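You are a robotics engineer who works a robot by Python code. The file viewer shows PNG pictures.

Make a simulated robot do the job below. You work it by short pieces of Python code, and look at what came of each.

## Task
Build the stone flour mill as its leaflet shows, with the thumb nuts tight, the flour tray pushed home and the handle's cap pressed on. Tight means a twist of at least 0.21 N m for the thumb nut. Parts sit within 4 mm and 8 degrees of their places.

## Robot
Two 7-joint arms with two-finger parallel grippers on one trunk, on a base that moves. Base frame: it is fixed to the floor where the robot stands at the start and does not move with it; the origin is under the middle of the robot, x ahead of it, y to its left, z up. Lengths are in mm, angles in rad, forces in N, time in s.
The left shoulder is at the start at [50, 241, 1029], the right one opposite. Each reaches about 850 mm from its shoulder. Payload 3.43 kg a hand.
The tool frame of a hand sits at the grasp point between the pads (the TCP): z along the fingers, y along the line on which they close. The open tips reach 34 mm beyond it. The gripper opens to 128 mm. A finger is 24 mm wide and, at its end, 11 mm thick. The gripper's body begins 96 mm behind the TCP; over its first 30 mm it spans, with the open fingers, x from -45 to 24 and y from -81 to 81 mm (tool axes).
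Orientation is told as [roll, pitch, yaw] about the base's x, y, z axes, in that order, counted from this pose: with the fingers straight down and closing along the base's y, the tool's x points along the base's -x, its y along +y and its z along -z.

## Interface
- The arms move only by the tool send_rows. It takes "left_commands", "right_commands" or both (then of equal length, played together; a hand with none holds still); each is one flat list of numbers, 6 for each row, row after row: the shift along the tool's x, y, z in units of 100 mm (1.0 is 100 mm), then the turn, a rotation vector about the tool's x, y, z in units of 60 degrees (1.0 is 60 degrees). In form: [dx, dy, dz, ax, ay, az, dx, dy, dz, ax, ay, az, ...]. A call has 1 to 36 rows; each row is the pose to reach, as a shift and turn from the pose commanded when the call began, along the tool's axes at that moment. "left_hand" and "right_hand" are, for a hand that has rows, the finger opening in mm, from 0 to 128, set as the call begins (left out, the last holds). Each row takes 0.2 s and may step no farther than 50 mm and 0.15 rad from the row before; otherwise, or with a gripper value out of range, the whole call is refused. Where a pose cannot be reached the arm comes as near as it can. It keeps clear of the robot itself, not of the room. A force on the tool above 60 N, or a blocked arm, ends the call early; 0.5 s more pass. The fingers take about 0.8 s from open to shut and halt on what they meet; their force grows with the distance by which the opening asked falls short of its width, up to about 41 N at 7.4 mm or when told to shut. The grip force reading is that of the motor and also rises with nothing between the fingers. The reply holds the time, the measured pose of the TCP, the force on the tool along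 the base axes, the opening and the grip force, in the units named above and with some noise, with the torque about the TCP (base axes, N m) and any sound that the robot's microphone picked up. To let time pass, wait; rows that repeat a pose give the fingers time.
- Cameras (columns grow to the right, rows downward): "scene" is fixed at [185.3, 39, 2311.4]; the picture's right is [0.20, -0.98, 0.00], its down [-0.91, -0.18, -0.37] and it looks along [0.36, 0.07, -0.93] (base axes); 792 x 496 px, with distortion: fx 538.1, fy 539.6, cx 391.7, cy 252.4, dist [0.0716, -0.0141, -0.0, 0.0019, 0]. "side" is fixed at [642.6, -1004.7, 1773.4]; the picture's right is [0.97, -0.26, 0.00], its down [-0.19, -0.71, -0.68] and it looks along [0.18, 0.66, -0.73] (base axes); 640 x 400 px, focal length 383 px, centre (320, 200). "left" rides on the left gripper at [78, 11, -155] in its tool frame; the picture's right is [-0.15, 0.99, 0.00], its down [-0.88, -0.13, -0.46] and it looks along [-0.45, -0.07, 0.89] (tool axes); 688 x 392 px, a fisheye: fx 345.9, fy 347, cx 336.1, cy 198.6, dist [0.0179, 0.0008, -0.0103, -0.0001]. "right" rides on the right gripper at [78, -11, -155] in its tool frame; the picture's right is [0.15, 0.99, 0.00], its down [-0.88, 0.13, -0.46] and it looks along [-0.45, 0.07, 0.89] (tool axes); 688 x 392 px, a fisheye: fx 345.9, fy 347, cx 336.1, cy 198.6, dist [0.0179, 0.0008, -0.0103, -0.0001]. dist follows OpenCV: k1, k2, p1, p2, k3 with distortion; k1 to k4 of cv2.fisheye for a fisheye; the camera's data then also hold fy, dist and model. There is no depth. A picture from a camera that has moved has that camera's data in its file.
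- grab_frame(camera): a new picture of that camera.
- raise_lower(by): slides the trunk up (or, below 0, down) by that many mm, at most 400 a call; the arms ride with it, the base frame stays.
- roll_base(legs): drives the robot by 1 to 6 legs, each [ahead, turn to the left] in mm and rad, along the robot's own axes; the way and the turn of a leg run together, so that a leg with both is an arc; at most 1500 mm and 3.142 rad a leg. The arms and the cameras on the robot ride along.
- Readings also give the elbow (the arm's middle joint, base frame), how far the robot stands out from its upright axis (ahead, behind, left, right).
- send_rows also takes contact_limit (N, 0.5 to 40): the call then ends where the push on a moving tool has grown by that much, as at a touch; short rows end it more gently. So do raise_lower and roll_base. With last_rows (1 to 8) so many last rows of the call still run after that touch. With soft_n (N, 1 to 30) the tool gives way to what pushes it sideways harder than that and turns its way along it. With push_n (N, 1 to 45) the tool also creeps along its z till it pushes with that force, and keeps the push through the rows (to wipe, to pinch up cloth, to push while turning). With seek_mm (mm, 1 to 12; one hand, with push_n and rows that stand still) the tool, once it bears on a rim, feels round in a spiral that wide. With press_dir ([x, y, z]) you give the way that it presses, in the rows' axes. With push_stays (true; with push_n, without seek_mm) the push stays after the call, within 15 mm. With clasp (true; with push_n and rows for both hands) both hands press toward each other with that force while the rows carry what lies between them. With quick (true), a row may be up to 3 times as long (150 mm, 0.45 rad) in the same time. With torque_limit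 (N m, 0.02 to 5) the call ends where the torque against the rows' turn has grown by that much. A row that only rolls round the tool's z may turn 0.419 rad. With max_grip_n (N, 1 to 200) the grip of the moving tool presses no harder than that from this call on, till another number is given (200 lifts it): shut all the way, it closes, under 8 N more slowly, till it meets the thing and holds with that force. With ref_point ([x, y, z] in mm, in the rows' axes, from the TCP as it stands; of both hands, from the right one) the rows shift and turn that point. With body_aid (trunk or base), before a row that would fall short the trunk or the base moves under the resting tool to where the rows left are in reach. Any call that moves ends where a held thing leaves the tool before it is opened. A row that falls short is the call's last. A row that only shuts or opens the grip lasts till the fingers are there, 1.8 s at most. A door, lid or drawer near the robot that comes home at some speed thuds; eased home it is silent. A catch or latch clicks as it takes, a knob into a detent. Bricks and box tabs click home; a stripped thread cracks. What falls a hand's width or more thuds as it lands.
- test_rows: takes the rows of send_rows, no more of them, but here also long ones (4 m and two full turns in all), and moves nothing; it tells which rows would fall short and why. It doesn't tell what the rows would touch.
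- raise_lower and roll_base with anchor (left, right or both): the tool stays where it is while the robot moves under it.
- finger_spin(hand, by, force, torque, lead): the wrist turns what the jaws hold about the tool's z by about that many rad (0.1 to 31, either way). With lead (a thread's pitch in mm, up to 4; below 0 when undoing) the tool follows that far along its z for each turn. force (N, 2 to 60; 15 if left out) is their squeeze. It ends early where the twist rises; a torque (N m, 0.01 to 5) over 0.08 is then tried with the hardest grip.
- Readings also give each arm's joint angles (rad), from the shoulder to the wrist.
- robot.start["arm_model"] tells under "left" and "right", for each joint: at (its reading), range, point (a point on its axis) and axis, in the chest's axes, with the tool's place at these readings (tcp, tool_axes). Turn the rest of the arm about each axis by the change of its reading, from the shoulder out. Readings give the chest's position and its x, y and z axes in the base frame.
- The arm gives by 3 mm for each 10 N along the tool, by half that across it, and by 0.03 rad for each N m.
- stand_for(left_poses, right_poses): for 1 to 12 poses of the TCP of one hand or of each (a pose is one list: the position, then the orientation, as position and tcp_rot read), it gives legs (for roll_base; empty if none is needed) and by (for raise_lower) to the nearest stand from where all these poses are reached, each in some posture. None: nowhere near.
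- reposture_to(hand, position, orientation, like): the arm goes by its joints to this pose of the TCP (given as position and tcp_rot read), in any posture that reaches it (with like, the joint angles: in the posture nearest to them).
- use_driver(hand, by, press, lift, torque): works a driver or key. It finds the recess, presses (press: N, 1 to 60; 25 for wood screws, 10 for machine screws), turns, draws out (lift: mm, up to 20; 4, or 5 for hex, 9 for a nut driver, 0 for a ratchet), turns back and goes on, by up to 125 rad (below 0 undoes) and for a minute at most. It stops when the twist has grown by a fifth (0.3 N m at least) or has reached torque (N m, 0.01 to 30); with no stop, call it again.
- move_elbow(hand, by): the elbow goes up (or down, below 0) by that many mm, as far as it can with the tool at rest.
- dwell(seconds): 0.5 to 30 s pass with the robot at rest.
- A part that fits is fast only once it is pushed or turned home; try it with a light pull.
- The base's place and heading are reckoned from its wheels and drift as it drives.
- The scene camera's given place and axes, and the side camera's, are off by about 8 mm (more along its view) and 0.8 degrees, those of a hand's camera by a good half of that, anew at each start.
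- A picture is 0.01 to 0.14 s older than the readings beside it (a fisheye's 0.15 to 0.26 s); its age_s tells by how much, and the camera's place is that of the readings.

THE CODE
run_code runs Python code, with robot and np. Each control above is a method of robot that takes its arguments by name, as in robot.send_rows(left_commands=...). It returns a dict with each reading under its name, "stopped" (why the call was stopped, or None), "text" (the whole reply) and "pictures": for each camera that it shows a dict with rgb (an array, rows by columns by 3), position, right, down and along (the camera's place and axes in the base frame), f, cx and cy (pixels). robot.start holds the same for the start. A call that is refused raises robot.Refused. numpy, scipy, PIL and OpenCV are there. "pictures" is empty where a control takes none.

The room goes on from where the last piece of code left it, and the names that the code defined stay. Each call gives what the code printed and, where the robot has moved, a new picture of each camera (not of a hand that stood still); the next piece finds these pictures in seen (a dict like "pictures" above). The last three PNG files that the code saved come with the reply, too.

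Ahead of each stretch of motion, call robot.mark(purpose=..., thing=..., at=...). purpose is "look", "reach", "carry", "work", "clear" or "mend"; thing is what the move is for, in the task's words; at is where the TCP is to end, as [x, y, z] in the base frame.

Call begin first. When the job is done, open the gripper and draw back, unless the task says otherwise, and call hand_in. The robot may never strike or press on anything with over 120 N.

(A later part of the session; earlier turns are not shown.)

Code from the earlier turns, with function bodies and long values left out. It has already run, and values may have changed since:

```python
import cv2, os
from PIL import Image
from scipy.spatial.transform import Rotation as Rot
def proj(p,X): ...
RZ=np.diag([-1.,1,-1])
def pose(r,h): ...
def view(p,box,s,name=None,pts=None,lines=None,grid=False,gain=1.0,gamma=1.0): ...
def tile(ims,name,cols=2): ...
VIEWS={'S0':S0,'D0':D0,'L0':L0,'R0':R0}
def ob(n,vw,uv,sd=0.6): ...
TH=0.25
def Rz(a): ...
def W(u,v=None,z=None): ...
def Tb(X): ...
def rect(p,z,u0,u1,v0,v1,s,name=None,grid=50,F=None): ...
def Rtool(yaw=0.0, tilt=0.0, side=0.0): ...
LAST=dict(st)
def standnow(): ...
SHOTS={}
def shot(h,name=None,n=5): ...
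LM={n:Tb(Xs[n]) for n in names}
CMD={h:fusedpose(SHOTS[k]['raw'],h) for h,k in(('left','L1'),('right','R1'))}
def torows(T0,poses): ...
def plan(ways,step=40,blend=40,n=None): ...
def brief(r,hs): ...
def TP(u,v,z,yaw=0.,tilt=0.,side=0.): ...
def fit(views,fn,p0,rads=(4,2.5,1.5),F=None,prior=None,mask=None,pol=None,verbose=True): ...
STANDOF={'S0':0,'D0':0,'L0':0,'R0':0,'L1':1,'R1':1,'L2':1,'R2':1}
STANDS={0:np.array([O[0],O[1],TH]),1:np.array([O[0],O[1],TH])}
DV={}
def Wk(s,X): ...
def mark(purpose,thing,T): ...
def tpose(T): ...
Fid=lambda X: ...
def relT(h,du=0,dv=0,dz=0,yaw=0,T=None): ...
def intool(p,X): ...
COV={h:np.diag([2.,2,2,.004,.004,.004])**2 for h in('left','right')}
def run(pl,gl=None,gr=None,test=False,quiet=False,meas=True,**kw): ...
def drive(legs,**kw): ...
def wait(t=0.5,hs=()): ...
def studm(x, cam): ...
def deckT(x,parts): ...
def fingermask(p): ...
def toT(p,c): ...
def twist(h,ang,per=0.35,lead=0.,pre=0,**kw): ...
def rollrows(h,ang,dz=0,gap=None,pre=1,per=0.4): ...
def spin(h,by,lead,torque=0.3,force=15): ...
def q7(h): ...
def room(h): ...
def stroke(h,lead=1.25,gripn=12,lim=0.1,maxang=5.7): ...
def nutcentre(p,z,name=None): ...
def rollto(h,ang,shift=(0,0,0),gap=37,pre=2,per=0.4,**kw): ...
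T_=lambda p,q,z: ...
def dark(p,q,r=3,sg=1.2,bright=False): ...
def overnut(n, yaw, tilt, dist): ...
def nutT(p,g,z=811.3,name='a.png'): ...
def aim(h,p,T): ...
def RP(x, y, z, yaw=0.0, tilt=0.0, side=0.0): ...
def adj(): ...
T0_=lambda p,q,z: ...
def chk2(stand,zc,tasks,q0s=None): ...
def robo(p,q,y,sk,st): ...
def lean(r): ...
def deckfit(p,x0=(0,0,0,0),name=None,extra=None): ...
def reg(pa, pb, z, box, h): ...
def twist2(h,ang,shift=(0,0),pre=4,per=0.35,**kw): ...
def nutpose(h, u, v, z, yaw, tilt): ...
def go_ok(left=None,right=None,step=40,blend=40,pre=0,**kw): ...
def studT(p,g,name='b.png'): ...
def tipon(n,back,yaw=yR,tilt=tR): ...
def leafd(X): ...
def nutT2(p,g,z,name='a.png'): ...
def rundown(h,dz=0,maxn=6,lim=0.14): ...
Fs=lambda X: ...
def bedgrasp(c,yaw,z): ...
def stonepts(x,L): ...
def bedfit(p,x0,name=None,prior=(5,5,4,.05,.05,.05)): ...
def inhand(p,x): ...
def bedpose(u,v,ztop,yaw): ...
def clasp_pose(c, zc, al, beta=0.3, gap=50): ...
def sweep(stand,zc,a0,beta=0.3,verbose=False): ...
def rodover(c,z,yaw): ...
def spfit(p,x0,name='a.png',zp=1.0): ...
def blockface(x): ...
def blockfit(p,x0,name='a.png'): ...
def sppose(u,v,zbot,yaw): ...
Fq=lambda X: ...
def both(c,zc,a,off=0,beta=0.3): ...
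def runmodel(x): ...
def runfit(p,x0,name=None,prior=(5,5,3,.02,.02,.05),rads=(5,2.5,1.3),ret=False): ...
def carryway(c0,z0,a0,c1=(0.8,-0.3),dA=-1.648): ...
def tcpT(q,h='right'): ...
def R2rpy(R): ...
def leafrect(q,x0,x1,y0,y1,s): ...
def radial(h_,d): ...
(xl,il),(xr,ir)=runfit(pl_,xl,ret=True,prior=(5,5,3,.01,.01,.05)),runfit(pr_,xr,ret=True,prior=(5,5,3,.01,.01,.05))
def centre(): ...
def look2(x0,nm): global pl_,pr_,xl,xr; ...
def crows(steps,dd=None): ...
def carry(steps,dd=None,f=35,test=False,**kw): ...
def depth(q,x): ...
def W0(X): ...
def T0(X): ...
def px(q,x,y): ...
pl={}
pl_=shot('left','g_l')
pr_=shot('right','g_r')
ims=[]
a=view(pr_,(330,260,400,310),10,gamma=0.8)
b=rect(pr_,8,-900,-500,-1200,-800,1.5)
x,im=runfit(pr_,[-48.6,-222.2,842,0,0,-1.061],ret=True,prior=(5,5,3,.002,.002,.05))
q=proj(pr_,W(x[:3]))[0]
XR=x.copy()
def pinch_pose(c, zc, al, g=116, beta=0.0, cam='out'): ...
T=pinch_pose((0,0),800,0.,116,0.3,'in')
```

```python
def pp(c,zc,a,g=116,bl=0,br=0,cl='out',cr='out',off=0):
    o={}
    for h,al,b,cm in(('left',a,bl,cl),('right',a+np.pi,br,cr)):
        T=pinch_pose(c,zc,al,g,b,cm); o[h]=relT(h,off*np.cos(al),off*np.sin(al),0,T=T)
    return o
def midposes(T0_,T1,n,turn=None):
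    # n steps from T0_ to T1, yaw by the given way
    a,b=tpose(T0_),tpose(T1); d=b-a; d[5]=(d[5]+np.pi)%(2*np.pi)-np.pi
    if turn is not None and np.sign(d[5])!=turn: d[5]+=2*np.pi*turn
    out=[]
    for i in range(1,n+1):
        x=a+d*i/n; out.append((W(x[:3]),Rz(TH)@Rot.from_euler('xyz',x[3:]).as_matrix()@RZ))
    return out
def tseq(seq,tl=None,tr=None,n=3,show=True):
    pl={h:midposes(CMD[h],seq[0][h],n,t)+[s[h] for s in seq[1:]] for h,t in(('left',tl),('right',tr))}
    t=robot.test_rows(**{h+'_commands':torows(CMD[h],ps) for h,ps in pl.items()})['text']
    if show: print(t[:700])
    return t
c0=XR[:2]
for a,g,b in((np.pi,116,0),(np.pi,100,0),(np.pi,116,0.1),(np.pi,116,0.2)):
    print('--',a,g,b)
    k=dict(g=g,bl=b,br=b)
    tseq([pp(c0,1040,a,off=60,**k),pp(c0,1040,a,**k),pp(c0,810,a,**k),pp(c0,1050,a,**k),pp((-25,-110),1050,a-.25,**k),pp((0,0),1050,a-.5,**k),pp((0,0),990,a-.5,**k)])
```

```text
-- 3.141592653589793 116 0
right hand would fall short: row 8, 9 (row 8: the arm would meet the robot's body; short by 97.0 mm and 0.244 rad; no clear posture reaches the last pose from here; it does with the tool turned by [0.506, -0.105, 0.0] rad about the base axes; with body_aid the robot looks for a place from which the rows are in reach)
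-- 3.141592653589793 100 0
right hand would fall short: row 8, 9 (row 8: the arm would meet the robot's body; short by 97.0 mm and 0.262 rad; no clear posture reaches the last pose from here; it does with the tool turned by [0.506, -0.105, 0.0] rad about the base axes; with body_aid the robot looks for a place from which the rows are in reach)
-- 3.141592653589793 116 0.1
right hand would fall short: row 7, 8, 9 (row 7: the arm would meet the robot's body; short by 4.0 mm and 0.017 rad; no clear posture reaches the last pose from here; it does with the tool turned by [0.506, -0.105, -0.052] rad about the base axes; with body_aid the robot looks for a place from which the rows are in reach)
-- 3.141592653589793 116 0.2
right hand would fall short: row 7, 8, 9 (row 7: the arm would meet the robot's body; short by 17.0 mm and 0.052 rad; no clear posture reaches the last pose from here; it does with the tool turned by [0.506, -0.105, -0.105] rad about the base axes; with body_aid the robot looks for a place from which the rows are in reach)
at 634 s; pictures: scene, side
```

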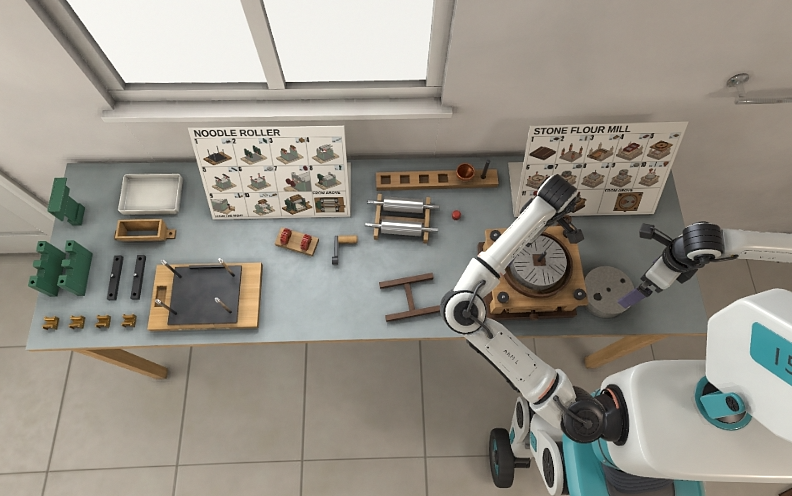

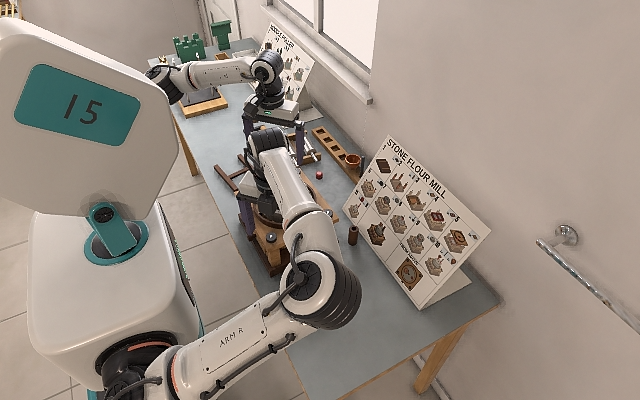

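```python
import re,io,contextlib
def probe(h,d,yaw,dz=0,tilt=0,dists=(260,220,190,170,150,140,130,120,110,100,90),turn=None,base=None):
    o='left' if h=='right' else 'right'; b=tpose(CMD[o])
    ps=[TP(b[0]+r*np.cos(d),b[1]+r*np.sin(d),b[2]+dz,yaw,tilt) for r in dists]
    rows=midposes(CMD[h],ps[0],3,turn)+ps[1:]
    t=robot.test_rows(**{h+'_commands':torows(CMD[h],rows)})['text']
    m=re.search(r'row (\d+): ([^;]*); short by ([\d.]+) mm and ([\d.]+)',t)
    print(h[0],'dir %.2f yaw %.2f dz %d:'%(d,yaw,dz),(('dist',dists[int(m[1])-3] if int(m[1])>=3 else 'way'),m[2],m[3],m[4]) if m else t[:150])
for d,y in((2.31,-0.5),(2.31,0.74),(2.8,-0.34),(3.2,0.06),(3.5,0.36),(3.88,0.74)): probe('left',d,y)
for d,y in((-0.83,-3.97),(-0.83,-2.4),(-0.4,-3.54),(0,-3.14)): probe('right',d,y)
```

```text
l dir 2.31 yaw -0.50 dz 0: (('dist', 260), 'joint 4 at its end (1 is at the shoulder)', '30.0', '0.122')
l dir 2.31 yaw 0.74 dz 0: (('dist', 260), "the arm would meet the robot's body", '49.0', '0.0')
l dir 2.80 yaw -0.34 dz 0: (('dist', 'way'), "the arm would meet the robot's body", '15.0', '0.035')
l dir 3.20 yaw 0.06 dz 0: (('dist', 'way'), "the arm would meet the robot's body", '20.0', '0.035')
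l dir 3.50 yaw 0.36 dz 0: (('dist', 260), "the arm would meet the robot's body", '167.0', '0.122')
l dir 3.88 yaw 0.74 dz 0: (('dist', 'way'), 'the arm would meet the other arm', '127.0', '0.0')
r dir -0.83 yaw -3.97 dz 0: (('dist', 'way'), "the arm would meet the robot's body", '20.0', '0.105')
r dir -0.83 yaw -2.40 dz 0: (('dist', 'way'), "the arm would meet the robot's body", '17.0', '0.0')
r dir -0.40 yaw -3.54 dz 0: (('dist', 'way'), "the arm would meet the robot's body", '96.0', '0.297')
r dir 0.00 yaw -3.14 dz 0: (('dist', 'way'), "the arm would meet the robot's body", '153.0', '0.262')
at 634 s; pictures: scene, side
```

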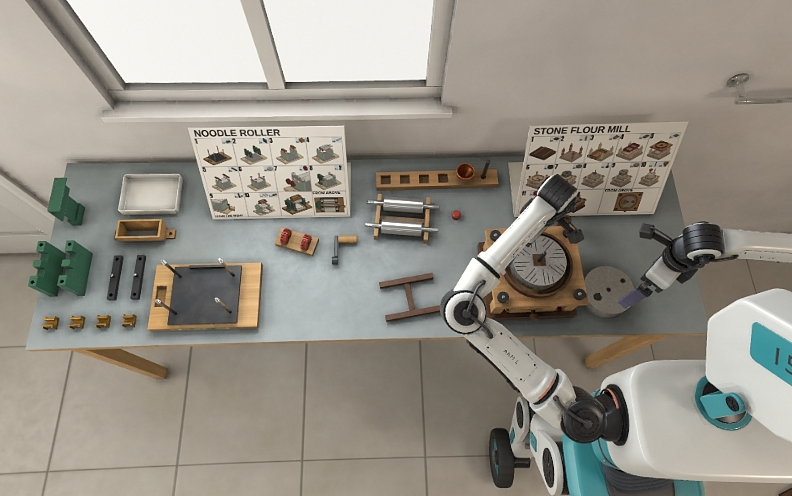

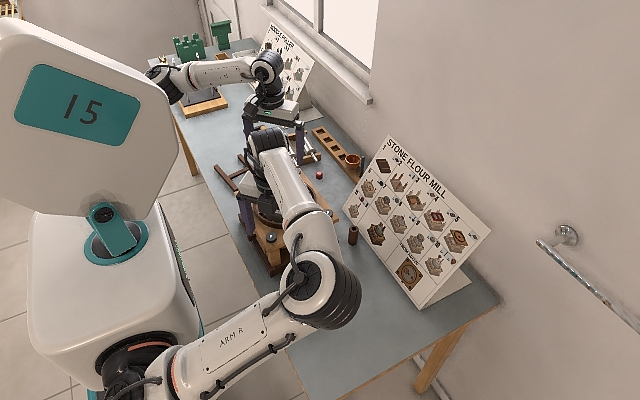

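```python
def asif(T,stand,dz=0):
    s=standnow(); p=Tb(T[0]); q=Rz(s[2]-stand[2])@(p-[stand[0],stand[1],dz])+[s[0],s[1],0]
    return (W(q),Rz(s[2]-stand[2])@T[1])
def short(t):
    return ' || '.join('%s %s (%s: %s %s/%s)'%(m[0][0],m[1],m[2],m[3],m[4],m[5]) for m in re.findall(r'(left|right) hand would fall short: row ([\d, ]+) \(row (\d+): ([^;]*); short by ([\d.]+) mm and ([\d.]+)',t)) or t[:120]
def tat(stand,seq,dzs=0,**k):
    dzs=np.broadcast_to(dzs,len(seq))
    return short(tseq([{h:asif(s[h],stand,d) for h in s} for s,d in zip(seq,dzs)],show=False,**k))
st=standnow()
for g in(130,139):
    k=dict(g=g); print(g,tat(st,[pp(c0,1040,np.pi,off=60,**k),pp(c0,1040,np.pi,**k),pp(c0,810,np.pi,**k)]))
def seqf(a,**k): return [pp(c0,1000,a,off=40,**k),pp(c0,900,a,**k),pp(c0,810,a,**k),pp(c0,1050,a,**k),pp((-37,-165),1050,a-.125,**k),pp((-25,-110),1050,a-.25,**k),pp((-12,-55),1050,a-.375,**k),pp((0,0),1050,a-.5,**k),pp((0,0),990,a-.5,**k)]
for hd in(-0.05,0.1,0.25,0.4):
    for dz in(0,55):
        print(hd,dz,tat((st[0],st[1],hd),seqf(np.pi),dz))
```

```text
130 l 4, 5 (4: the arm would meet the other arm 4.0/0.0) || r 5 (5: the arm would meet the other arm 148.0/0.0)
139 l 4 (4: the arm would meet the other arm 11.0/0.0) || r 4 (4: the arm would meet the other arm 11.0/0.0)
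-0.05 0 r 9, 10, 11 (9: the arm would meet the robot's body 47.0/0.122)
-0.05 55 r 9, 10, 11 (9: the arm would meet the robot's body 37.0/0.105)
0.1 0 r 10, 11 (10: the arm would meet the robot's body 42.0/0.105)
0.1 55 r 10, 11 (10: the arm would meet the robot's body 30.0/0.087)
0.25 0 every row is in reach
0.25 55 every row is in reach
0.4 0 every row is in reach
0.4 55 every row is in reach
at 634 s; pictures: scene, side
```

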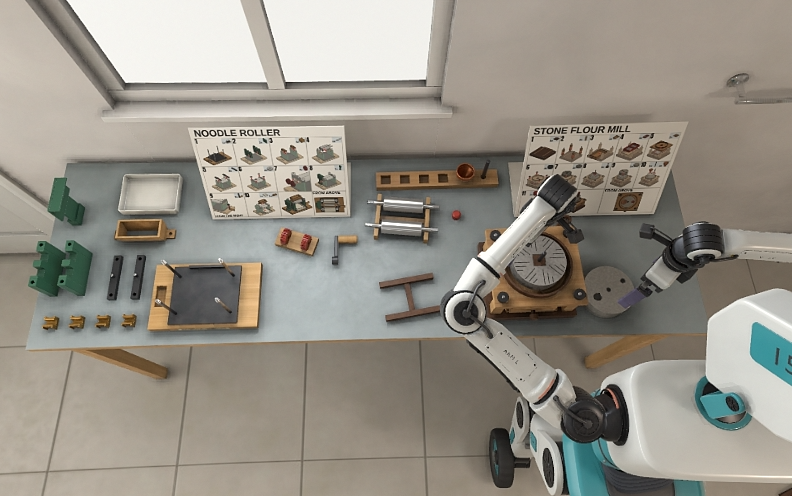

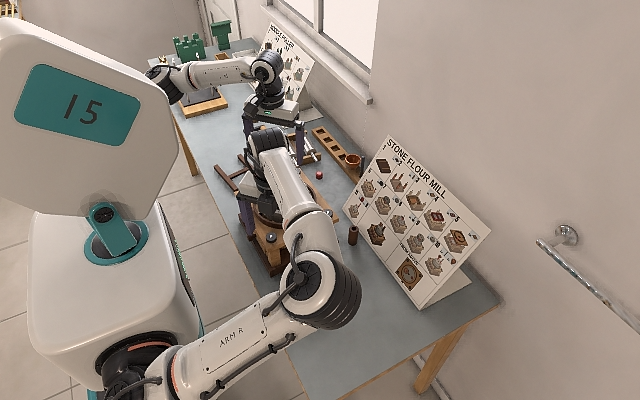

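```python
def seqm(a,e=(0,0),dzz=0,**k):
    cs=[(c0,1000,0,40),(c0,900,0,0),(c0,810,0,0),(c0,930,0,0),(c0,1050+dzz,0,0)]+[(c0*(1-f),1050+dzz,-.51*f,0) for f in(.17,.33,.5,.67,.83,1)]+[((0,0),985,-.51,0)]
    return [pp(np.array(c)+e,z,a+da,off=o,**k) for c,z,da,o in cs]
for hd in(0.3,0.4,0.5):
    for dz in(0,50):
        res=[]
        for e in((0,0),(35,0),(-35,0),(0,35),(0,-35)):
            t=tat((st[0],st[1],hd),seqm(np.pi,e,15,g=120,bl=.04,br=.04),dz); res.append('ok' if 'every' in t else str(e)+t)
        print(hd,dz,res)
```

```text
0.3 0 ['ok', 'ok', 'ok', 'ok', 'ok']
0.3 50 ['ok', 'ok', 'ok', 'ok', 'ok']
0.4 0 ['ok', "(35, 0)l 7 (7: the arm would meet the robot's body 45.0/0.0)", 'ok', 'ok', "(0, -35)l 3, 4, 5, 6, 7 (3: the arm would meet the robot's body 8.0/0.017)"]
0.4 50 ['ok', "(35, 0)l 5 (5: the arm would meet the robot's body 11.0/0.0)", 'ok', 'ok', "(0, -35)l 3, 4, 5, 6, 7 (3: the arm would meet the robot's body 7.0/0.017)"]
0.5 0 ["(0, 0)l 4, 5, 6, 7 (4: the arm would meet the robot's body 103.0/0.0)", "(35, 0)l 3, 4, 5, 6, 7, 8, 13, 14 (3: the arm would meet the robot's body 15.0/0.035)", "(-35, 0)l 5, 6, 7 (5: the arm would meet the robot's body 65.0/0.0)", 'ok', "(0, -35)l 3, 4, 5, 6, 7, 8 (3: the arm would meet the robot's body 38.0/0.087)"]
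0.5 50 ["(0, 0)l 4, 5, 6, 7 (4: the arm would meet the robot's body 107.0/0.0)", "(35, 0)l 3, 4, 5, 6, 7, 8 (3: the arm would meet the robot's body 13.0/0.035)", "(-35, 0)l 4, 5, 6, 7 (4: the arm would meet the robot's body 9.0/0.0)", 'ok', "(0, -35)l 3, 4, 5, 6, 7, 8 (3: the arm would meet the robot's body 37.0/0.087)"]
at 634 s; pictures: scene, side
```

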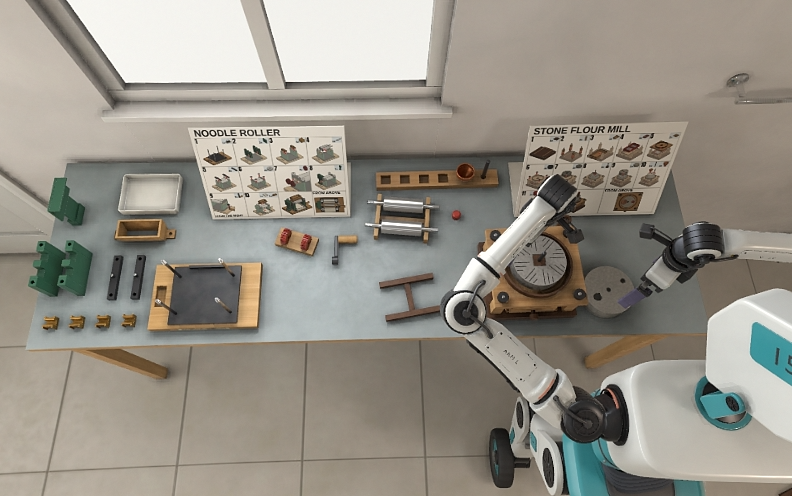

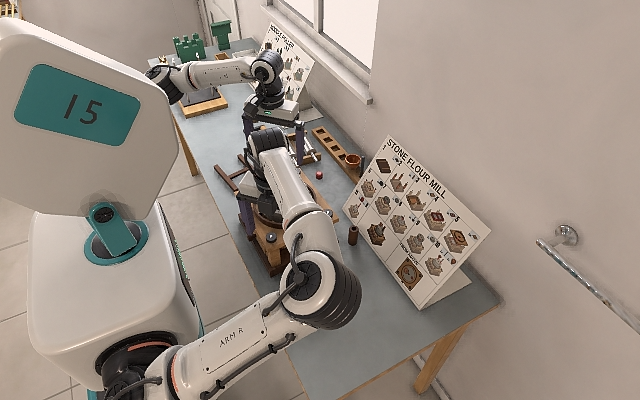

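```python
mark('mend','runner stone',CMD['right'])
r=drive([[0,0.34]],anchor='both'); brief(r,['left','right']); print(lean(r))
wait(0.5,['left','right'])
pl_=shot('left','l13a'); pr_=shot('right','r13a')
pts=[W(LM[n]) for n in('studNL','studNR','studFL','studFR','rod','grip','cap')]
a=view(pl_,(100,0,500,260),3.5,'a.png',pts=pts)
b=view(pr_,(200,0,688,200),3,'b.png',pts=pts+[W(LM['leafBR']),W(XR[:3])])
```

```text
t 637.2 stopped None stand [-458.35 -205.55    0.29] chest z 1170.7
t=637.2 stopped=None
 l T[  13.2   55.  1106.2] err[0. 0. 0.] rot[0. 0. 0.] F[-0.3  1.  -0.2] M[-0.03  0.01  0.  ] gap 128.2 grip 0.0 q[ 1.92  0.36 -1.58  1.22 -1.3   1.78 -1.8 ]
 r T[-103.4 -204.3 1103.3] err[0. 0. 0.] rot[0. 0. 0.] F[-0.2 -0.2  0.2] M[0.02 0.02 0.02] gap 128.0 grip 0.0 q[ 2.22  0.57 -1.72  1.99 -0.99  1.55  0.93]
 stops so far: 3
[]
at 638 s; pictures: scene, side, a.png, b.png
```

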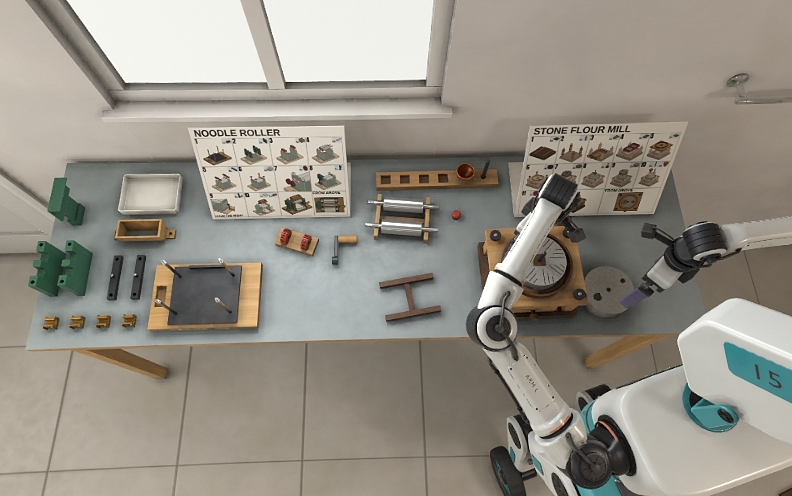

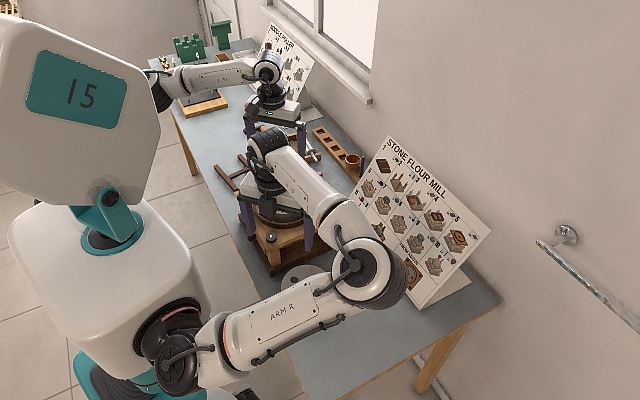

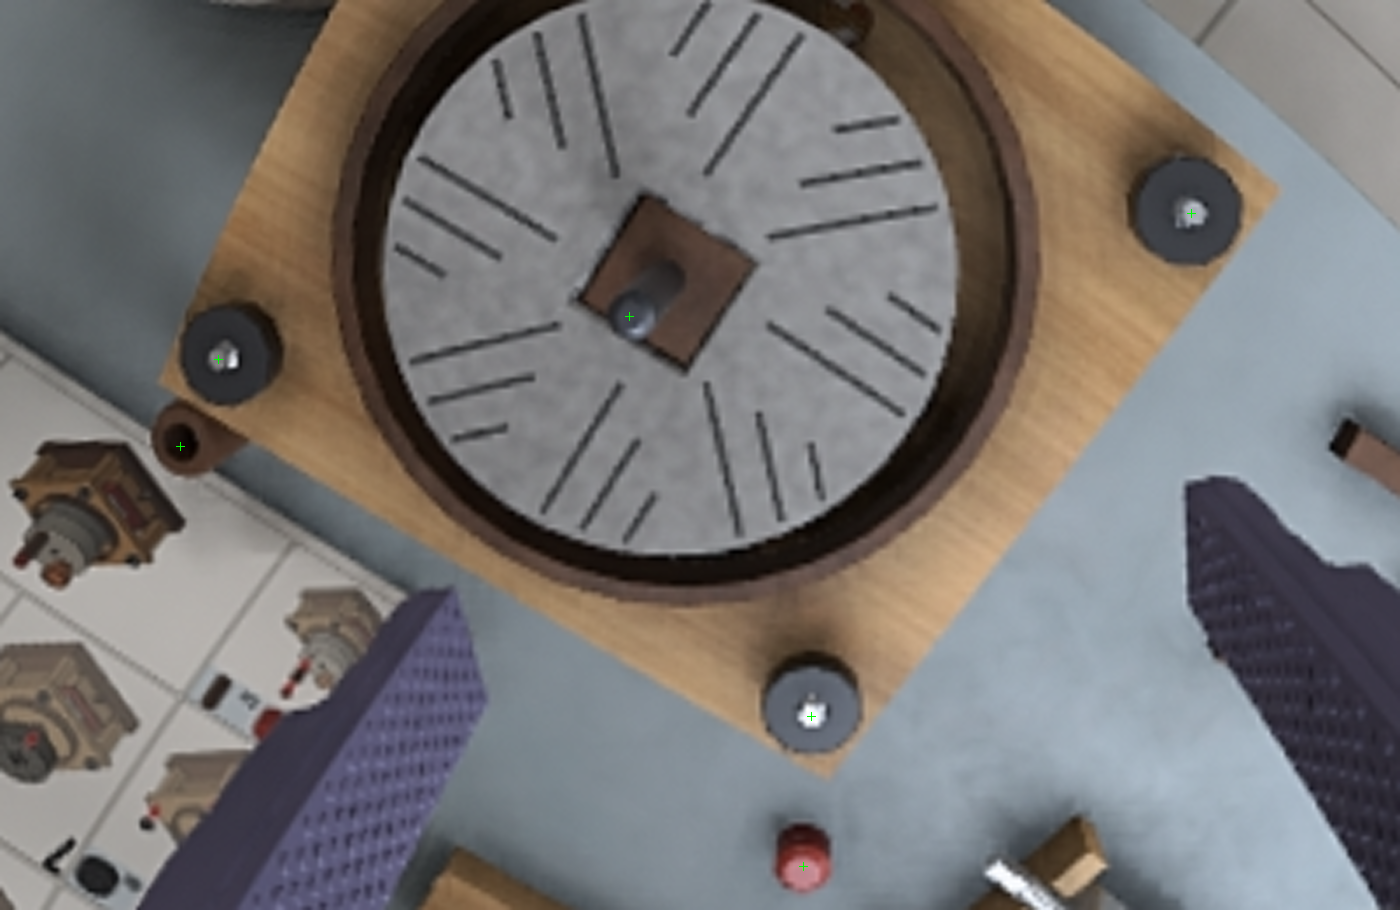

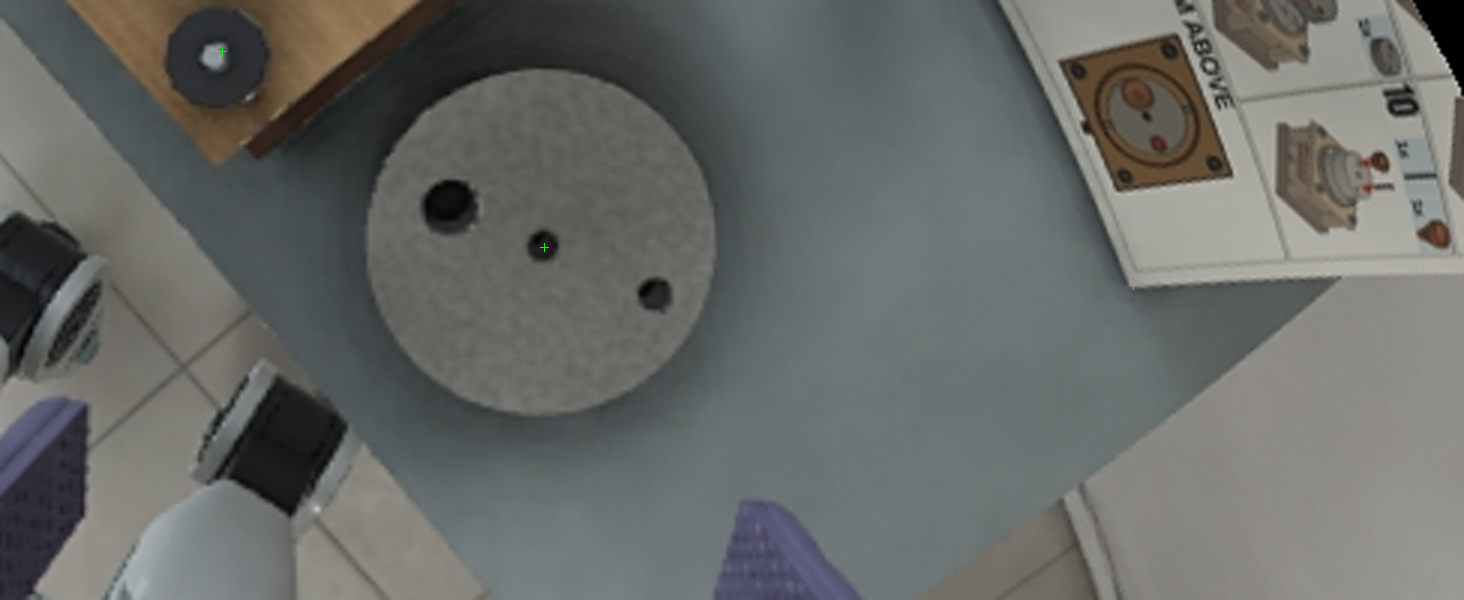

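```python
STANDS[13]=STANDS[12].copy()
for v,p in(('l13a',pl_),('r13a',pr_)): VIEWS[v]=p; STANDOF[v]=13
f=lambda x,y,s,x0,y0:(x0+(x+.5)/s-.5,y0+(y+.5)/s-.5)
for n,q in(('studFR',(224,356)),('studNL',(1191,212)),('studFL',(812,714)),('rod',(633,318)),('grip',(179,441)),('cap',(802,866))): ob(n,'l13a',f(*q,3.5,100,0))
for n,q in(('studNR',(215,56)),('leafBR',(1131,288))): ob(n,'r13a',f(*q,3,200,0))
adj(); print(LM['rod'],DV['l13a'],DV['r13a'])
XR=runfit(VIEWS['r13a'],XR,prior=(5,5,1,.002,.002,.05)); c0=XR[:2]
K=dict(g=115,bl=.04,br=.04)
H=pp(c0,870,np.pi,off=2,**K); H2=pp(c0,985,np.pi,off=8,**K)
wl=[TP(-100,-70,1090,0.35),H2['left'],H['left']]; wr=[TP(20,-228,1075,-3.0),H2['right'],H['right']]
pl=plan({'left':wl,'right':wr},35,50)
for a,b in zip(pl['left'],pl['right']): print(tpose(a)[[0,1,2,5]],tpose(b)[[0,1,2,5]],np.linalg.norm((a[0]-b[0])[:2]).round())
run(pl,test=True)
```

```text
rms 0.56 fing [11.63 33.46]
 outlier l8a baseNL [ 4.13 -1.53]
 outlier r8a baseNR [2.77 3.14]
O [ 759.12 -232.8     0.  ] TH 0.3019 stand [-456.48 -207.24    0.29]
[   1.36    0.08 1026.51] [-0.2  -0.12  0.16  0.    0.    0.  ] [ 0.2   0.12 -0.09  0.    0.   -0.  ]
right runner [ -48.52 -222.54  841.92] [   -0.5    -0.3 -1049.5]
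[   8.52   48.67 1105.35    0.72] [ -96.94 -205.61 1102.3    -2.42] 275.0
[  -8.48   30.07 1102.94    0.67] [ -83.46 -208.19 1099.15   -2.49] 250.0
[ -31.16    5.28 1099.74    0.59] [ -65.48 -211.63 1094.96   -2.58] 220.0
[ -53.83  -19.51 1096.53    0.51] [ -47.51 -215.07 1090.76   -2.67] 196.0
[ -75.97  -44.7  1092.92    0.43] [ -29.53 -218.52 1086.56   -2.75] 180.0
[ -92.72  -72.97 1085.69    0.35] [ -11.55 -221.96 1082.37   -2.84] 170.0
[-101.67 -103.37 1074.36    0.27] [   5.98 -225.27 1077.7    -2.93] 163.0
[-104.27 -133.98 1060.43    0.2 ] [  16.22 -226.41 1063.89   -3.02] 152.0
[-106.31 -164.56 1046.29    0.13] [  15.45 -224.41 1037.64   -3.1 ] 136.0
[-108.17 -194.19 1030.42    0.06] [  12.95 -222.88 1011.11    3.14] 124.0
[-108.75 -215.41 1004.62   -0.  ] [  11.32 -222.54  984.47    3.14] 120.0
[-107.69 -222.52  971.9    -0.  ] [   9.93 -222.54  957.81    3.14] 118.0
[-105.94 -222.54  938.2    -0.  ] [   8.54 -222.54  931.15    3.14] 114.0
[-104.62 -222.54  912.92   -0.  ] [   7.49 -222.54  911.16    3.14] 112.0
[-104.18 -222.54  904.49   -0.  ] [   7.15 -222.54  904.49    3.14] 111.0
15 rows: every row is in reach
at 638 s; pictures: scene, side
```

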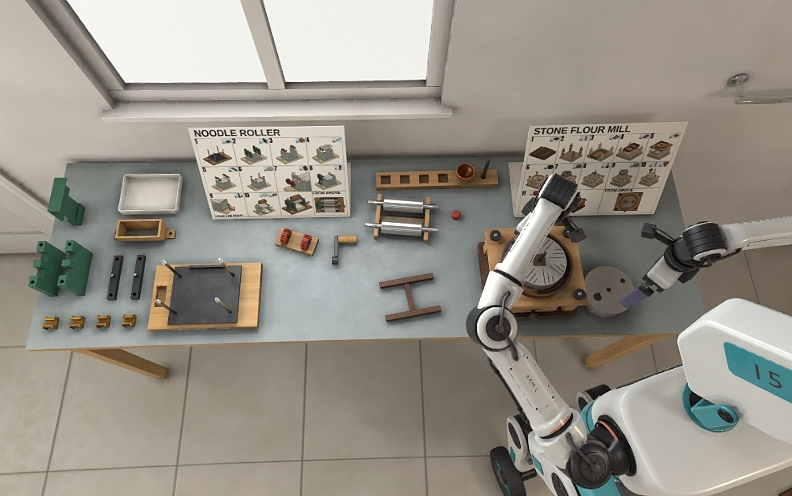

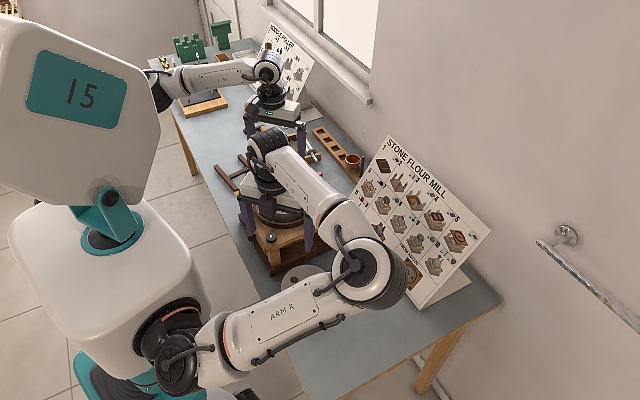

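```python
wl=[TP(-118,-55,1090,0.25),relT('left',-8,0,0,T=H2['left']),H['left']]; wr=[TP(35,-232,1075,-3.05),H2['right'],H['right']]
pl=plan({'left':wl,'right':wr},33,50)
for a,b in zip(pl['left'],pl['right']):
    ta,tb=tpose(a),tpose(b); y=(ta[5]+(tb[5]%(2*np.pi))-np.pi)/2; d=(tb[:3]-ta[:3])@Rz(y); print(d.round(),end=' ')
t=robot.test_rows(**{h+'_commands':torows(CMD[h],ps) for h,ps in pl.items()})['text']; print(t)
if 'every row' in t:
    mark('reach','runner stone',H['right']); r=run(pl); wait(0.5,['left','right'])
    def look3(x0,nm,prior=(5,5,3,.02,.02,.05)):
        global pl_,pr_,xl,xr
        pl_=shot('left',nm+'l'); pr_=shot('right',nm+'r'); ims=[]; xs=[]
        for p in(pl_,pr_):
            x=fit([p],runmodel,np.array(x0,float),prior=prior,rads=(5,2.5,1.3),mask=fingermask(p),verbose=False); xs.append(x)
            print(p['cam'],'runner',x[:3].round(2),(x[3:]*1e3).round(1),'in tool',intool(p,x[:3]),'hand',tpose(p['T']))
            ims.append(view(p,(100,0,580,300),1.6,gamma=0.8,lines=[W(l) for l in runmodel(x)]))
        xl,xr=xs; tile(ims,'a.png')
    look3(XR,'p_h')
```

```text
[-247. -123.   -3.] [-205. -148.   -4.] [-146. -175.   -4.] [ -84. -192.   -5.] [ -20. -199.   -6.] [  41. -191.   -4.] [  89. -169.    2.] [ 121. -139.    9.] [ 136. -102.    3.] [134. -62.  -9.] [131. -27. -18.] [127.  -5. -18.] [122.   0. -12.] [117.   0.  -6.] [113.  -0.  -2.] [111.   0.   0.] every row is in reach
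t=641.3 stopped=None
 l T[-103.5 -223.7  904. ] err[ 0.7 -1.2 -0.5] rot[ 0.  1. -1.] F[-0.4  0.  -0.5] M[ 0.01 -0.   -0.01] gap 128.2 grip 0.0 q[ 1.66 -0.14 -1.75  1.61 -1.52  1.37 -1.7 ]
 r T[   5.5 -221.9  903.1] err[-1.7  0.7 -1.4] rot[ 1. -0. -3.] F[-0.9  0.5 -0.1] M[-0.    0.02  0.04] gap 128.0 grip 0.0 q[ 1.87  0.57 -2.07  1.79 -1.34  1.21  1.4 ]
 left joints allow a turn about the tool's z of: [1.222, -2.967] | right joints allow a turn about the tool's z of: [1.745, -2.793] | stops so far: 3
left runner [ -46.63 -222.51  841.95] [    3.3    22.7 -1047.7] in tool [ 54.22   0.75 -64.28] hand [-103.35 -223.23  904.04   -0.     -0.04   -0.  ]
right runner [ -49.41 -221.43  841.6 ] [   18.6   -30.8 -1064.7] in tool [ 52.92   0.04 -63.99] hand [   5.97 -221.7   903.48   -0.     -0.04    3.14]
at 642 s; pictures: scene, right, left, side, a.png
```

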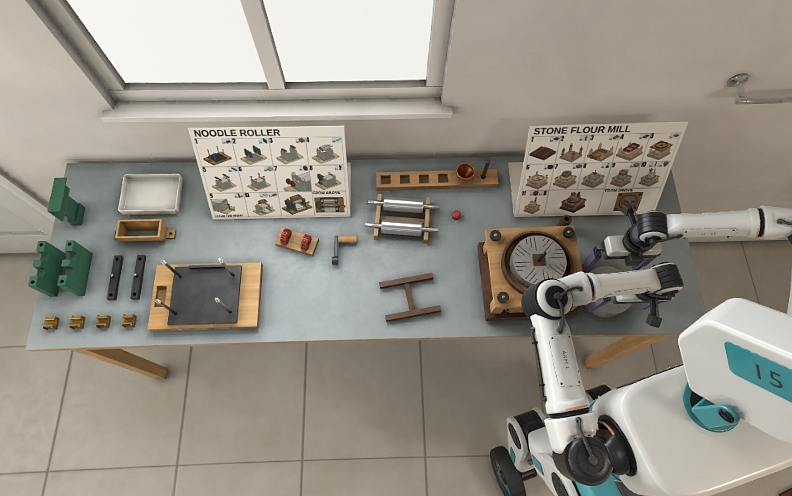

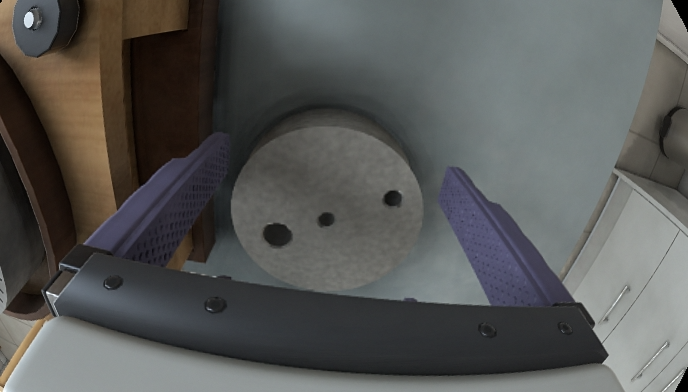

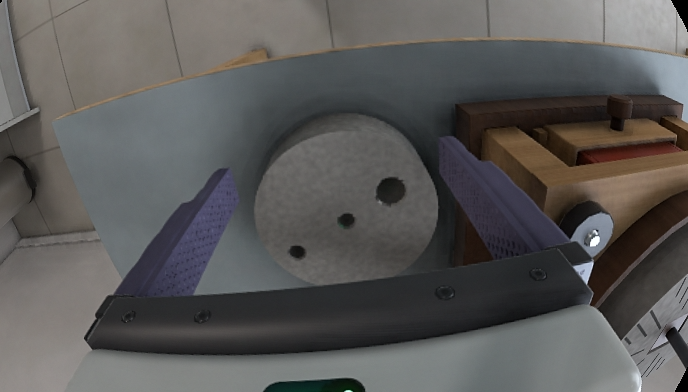

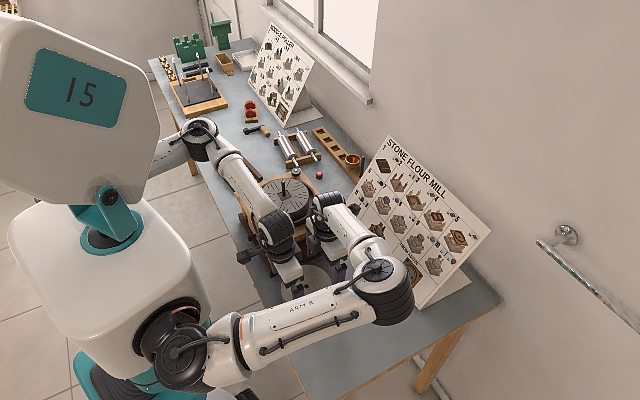

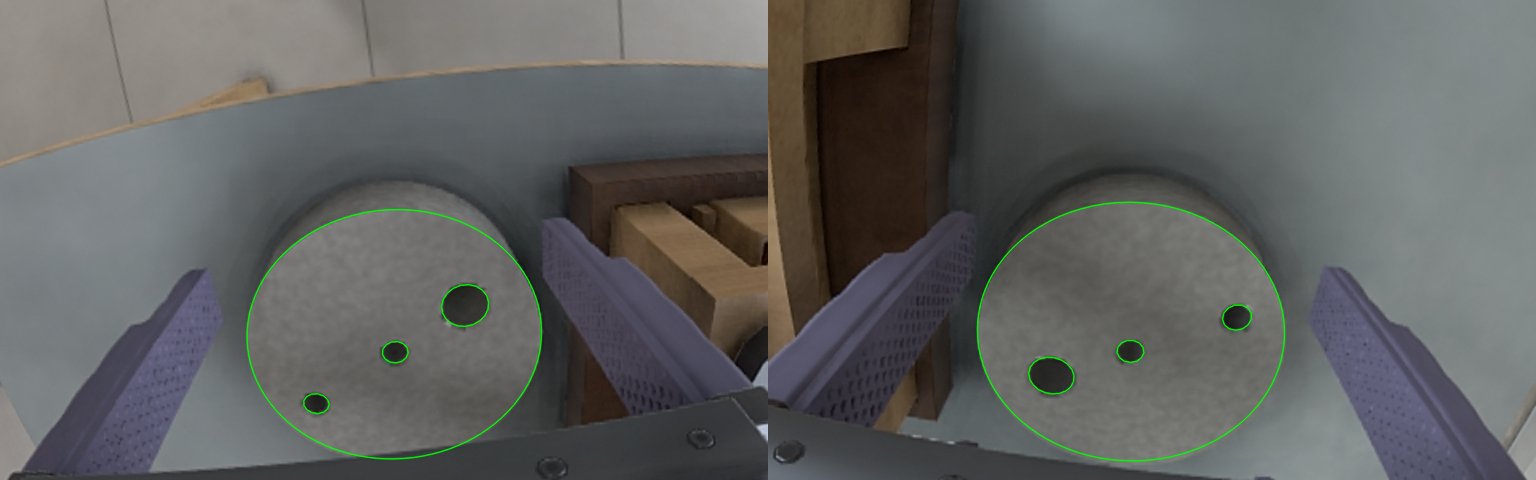

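```python
for p in(pl_,pr_):
    x=fit([p],runmodel,np.array([-48.5,-222.5,841.9,0,0,-1.055]),prior=(5,5,.3,.0005,.0005,.05),rads=(4,2.5,1.3),mask=fingermask(p),verbose=False); print(p['cam'],x[:3],x[5],intool(p,x[:3]))
    globals()['x'+p['cam'][0]]=x
T=pr_['T']; L=[[T[0]+T[1]@[sx*12,sy*64,z] for z in np.linspace(-70,34,14)] for sx in(-1,1) for sy in(-1,1)]
tile([view(pr_,(90,110,260,290),4,lines=L,gamma=.7),view(pr_,(420,140,590,320),4,lines=L,gamma=.7)],'a.png')
```

```text
left [ -46.3  -222.51  841.99] -1.0443837926666324 [ 54.55   0.75 -64.25]
right [ -49.76 -221.44  841.77] -1.0621273142864545 [ 53.28   0.05 -63.83]
at 642 s; pictures: a.png
```

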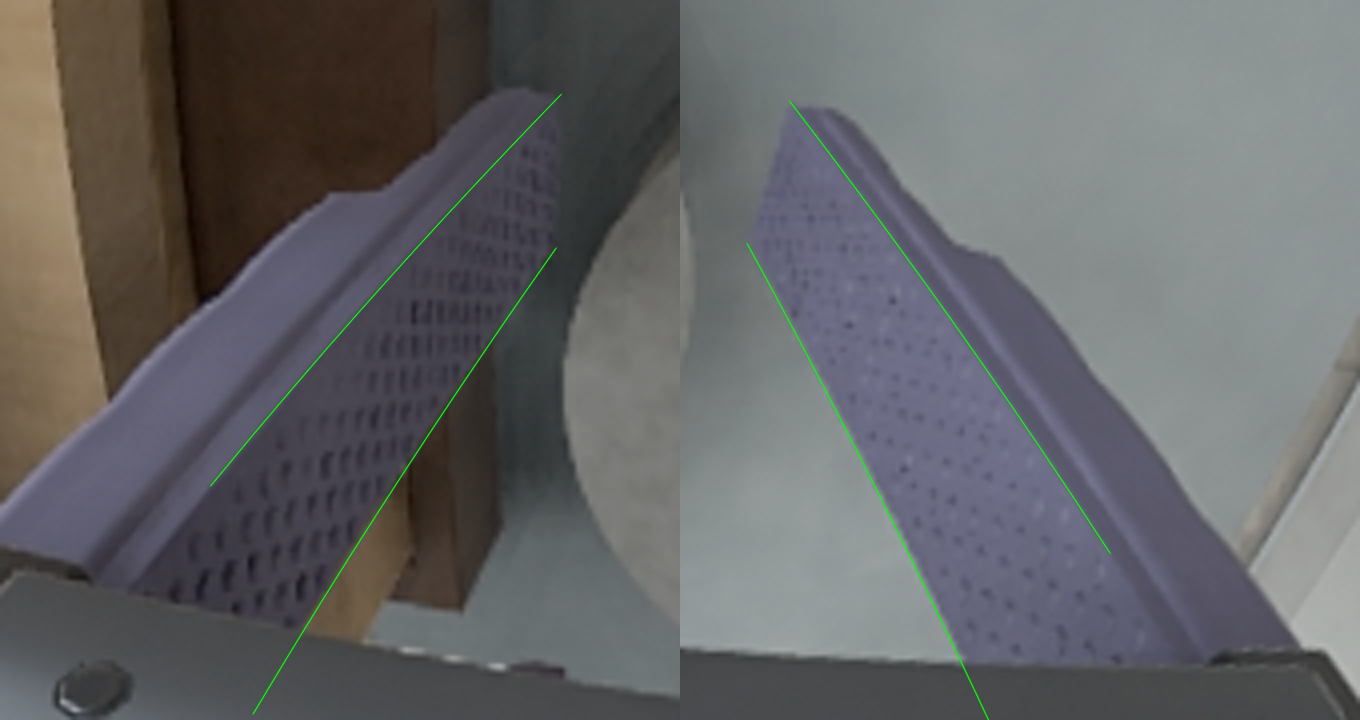

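```python
c0=np.array([-48.0,-222.0]); K=dict(g=116,bl=.04,br=.04)
G=pp(c0,806,np.pi,**K); G1=pp(c0,848,np.pi,off=1,**K)
w={h:[aim(h,p,G1[h]),aim(h,p,G[h])] for h,p in(('left',pl_),('right',pr_))}
mark('reach','runner stone',G['right'])
r=go_ok(left=w['left'],right=w['right'],step=8,blend=5,contact_limit=10)
if not r['stopped']:
    r=run({h:[CMD[h]]*4 for h in('left','right')},gl=106,gr=106,meas=False)
    wait(0.5); brief(LAST,['left','right']); look3([-48,-222,842,0,0,-1.053],'p_g')
```

```text
t=645.0 stopped=None
 l T[-101.5 -221.4  839.5] err[-0.1  0.4 -1.2] rot[-0.  0. -2.] F[ 1.   0.6 -0.4] M[ 0.02  0.   -0.03] gap 128.2 grip 0.1 q[ 1.56 -0.16 -1.86  1.56 -1.62  1.28 -1.7 ]
 r T[   5.  -223.3  840.4] err[-0.1 -0.8 -0.3] rot[ 3. -4.  0.] F[-0.1 -0.3  0.5] M[ 0.02  0.   -0.03] gap 128.0 grip 0.0 q[ 1.77  0.54 -2.14  1.76 -1.43  1.09  1.41]
 left joints allow a turn about the tool's z of: [1.222, -2.967] | right joints allow a turn about the tool's z of: [1.745, -2.618] | stops so far: 3
t=646.4 stopped=None
 l T[-104.2 -222.3  839.4] err[-2.9 -0.6 -1. ] rot[-0. 10. -3.] F[-4.8 -1.1  0.4] M[0.02 0.13 0.03] gap 108.5 grip 12.1 q[ 1.56 -0.16 -1.86  1.56 -1.62  1.28 -1.7 ]
 r T[   7.7 -223.1  839. ] err[ 2.5 -0.5 -1.7] rot[ 3. -9. -5.] F[4.7 1.5 0.3] M[-0.08 -0.14 -0.08] gap 108.7 grip 14.0 q[ 1.77  0.54 -2.14  1.75 -1.43  1.09  1.41]
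 left joints allow a turn about the tool's z of: [1.222, -2.967] | right joints allow a turn about the tool's z of: [1.745, -2.618] | stops so far: 3
t=646.9 stopped=None
 l T[-104.2 -222.3  839.4] err[-2.9 -0.6 -1. ] rot[-2. 10. -3.] F[-4.8 -0.4  1. ] M[ 0.07  0.15 -0.01] gap 108.5 grip 11.5 q[ 1.56 -0.16 -1.86  1.56 -1.62  1.28 -1.7 ]
 r T[   7.7 -223.1  839. ] err[ 2.5 -0.5 -1.7] rot[ 3. -9. -5.] F[4.2 2.3 0.4] M[-0.02 -0.16 -0.08] gap 108.7 grip 14.3 q[ 1.77  0.54 -2.14  1.75 -1.43  1.09  1.41]
 stops so far: 3
left runner [ -46.09 -222.25  840.09] [   14.2    38.2 -1045.7] in tool [57.62  0.01 -1.1 ] hand [-103.71 -222.13  839.4    -0.     -0.03   -0.  ]
right runner [ -50.1  -222.36  840.9 ] [    6.8   -12.7 -1061.6] in tool [57.5  -0.11 -0.64] hand [   7.4  -222.56  839.67   -0.     -0.03    3.14]
at 647 s; pictures: scene, right, left, side, a.png
```

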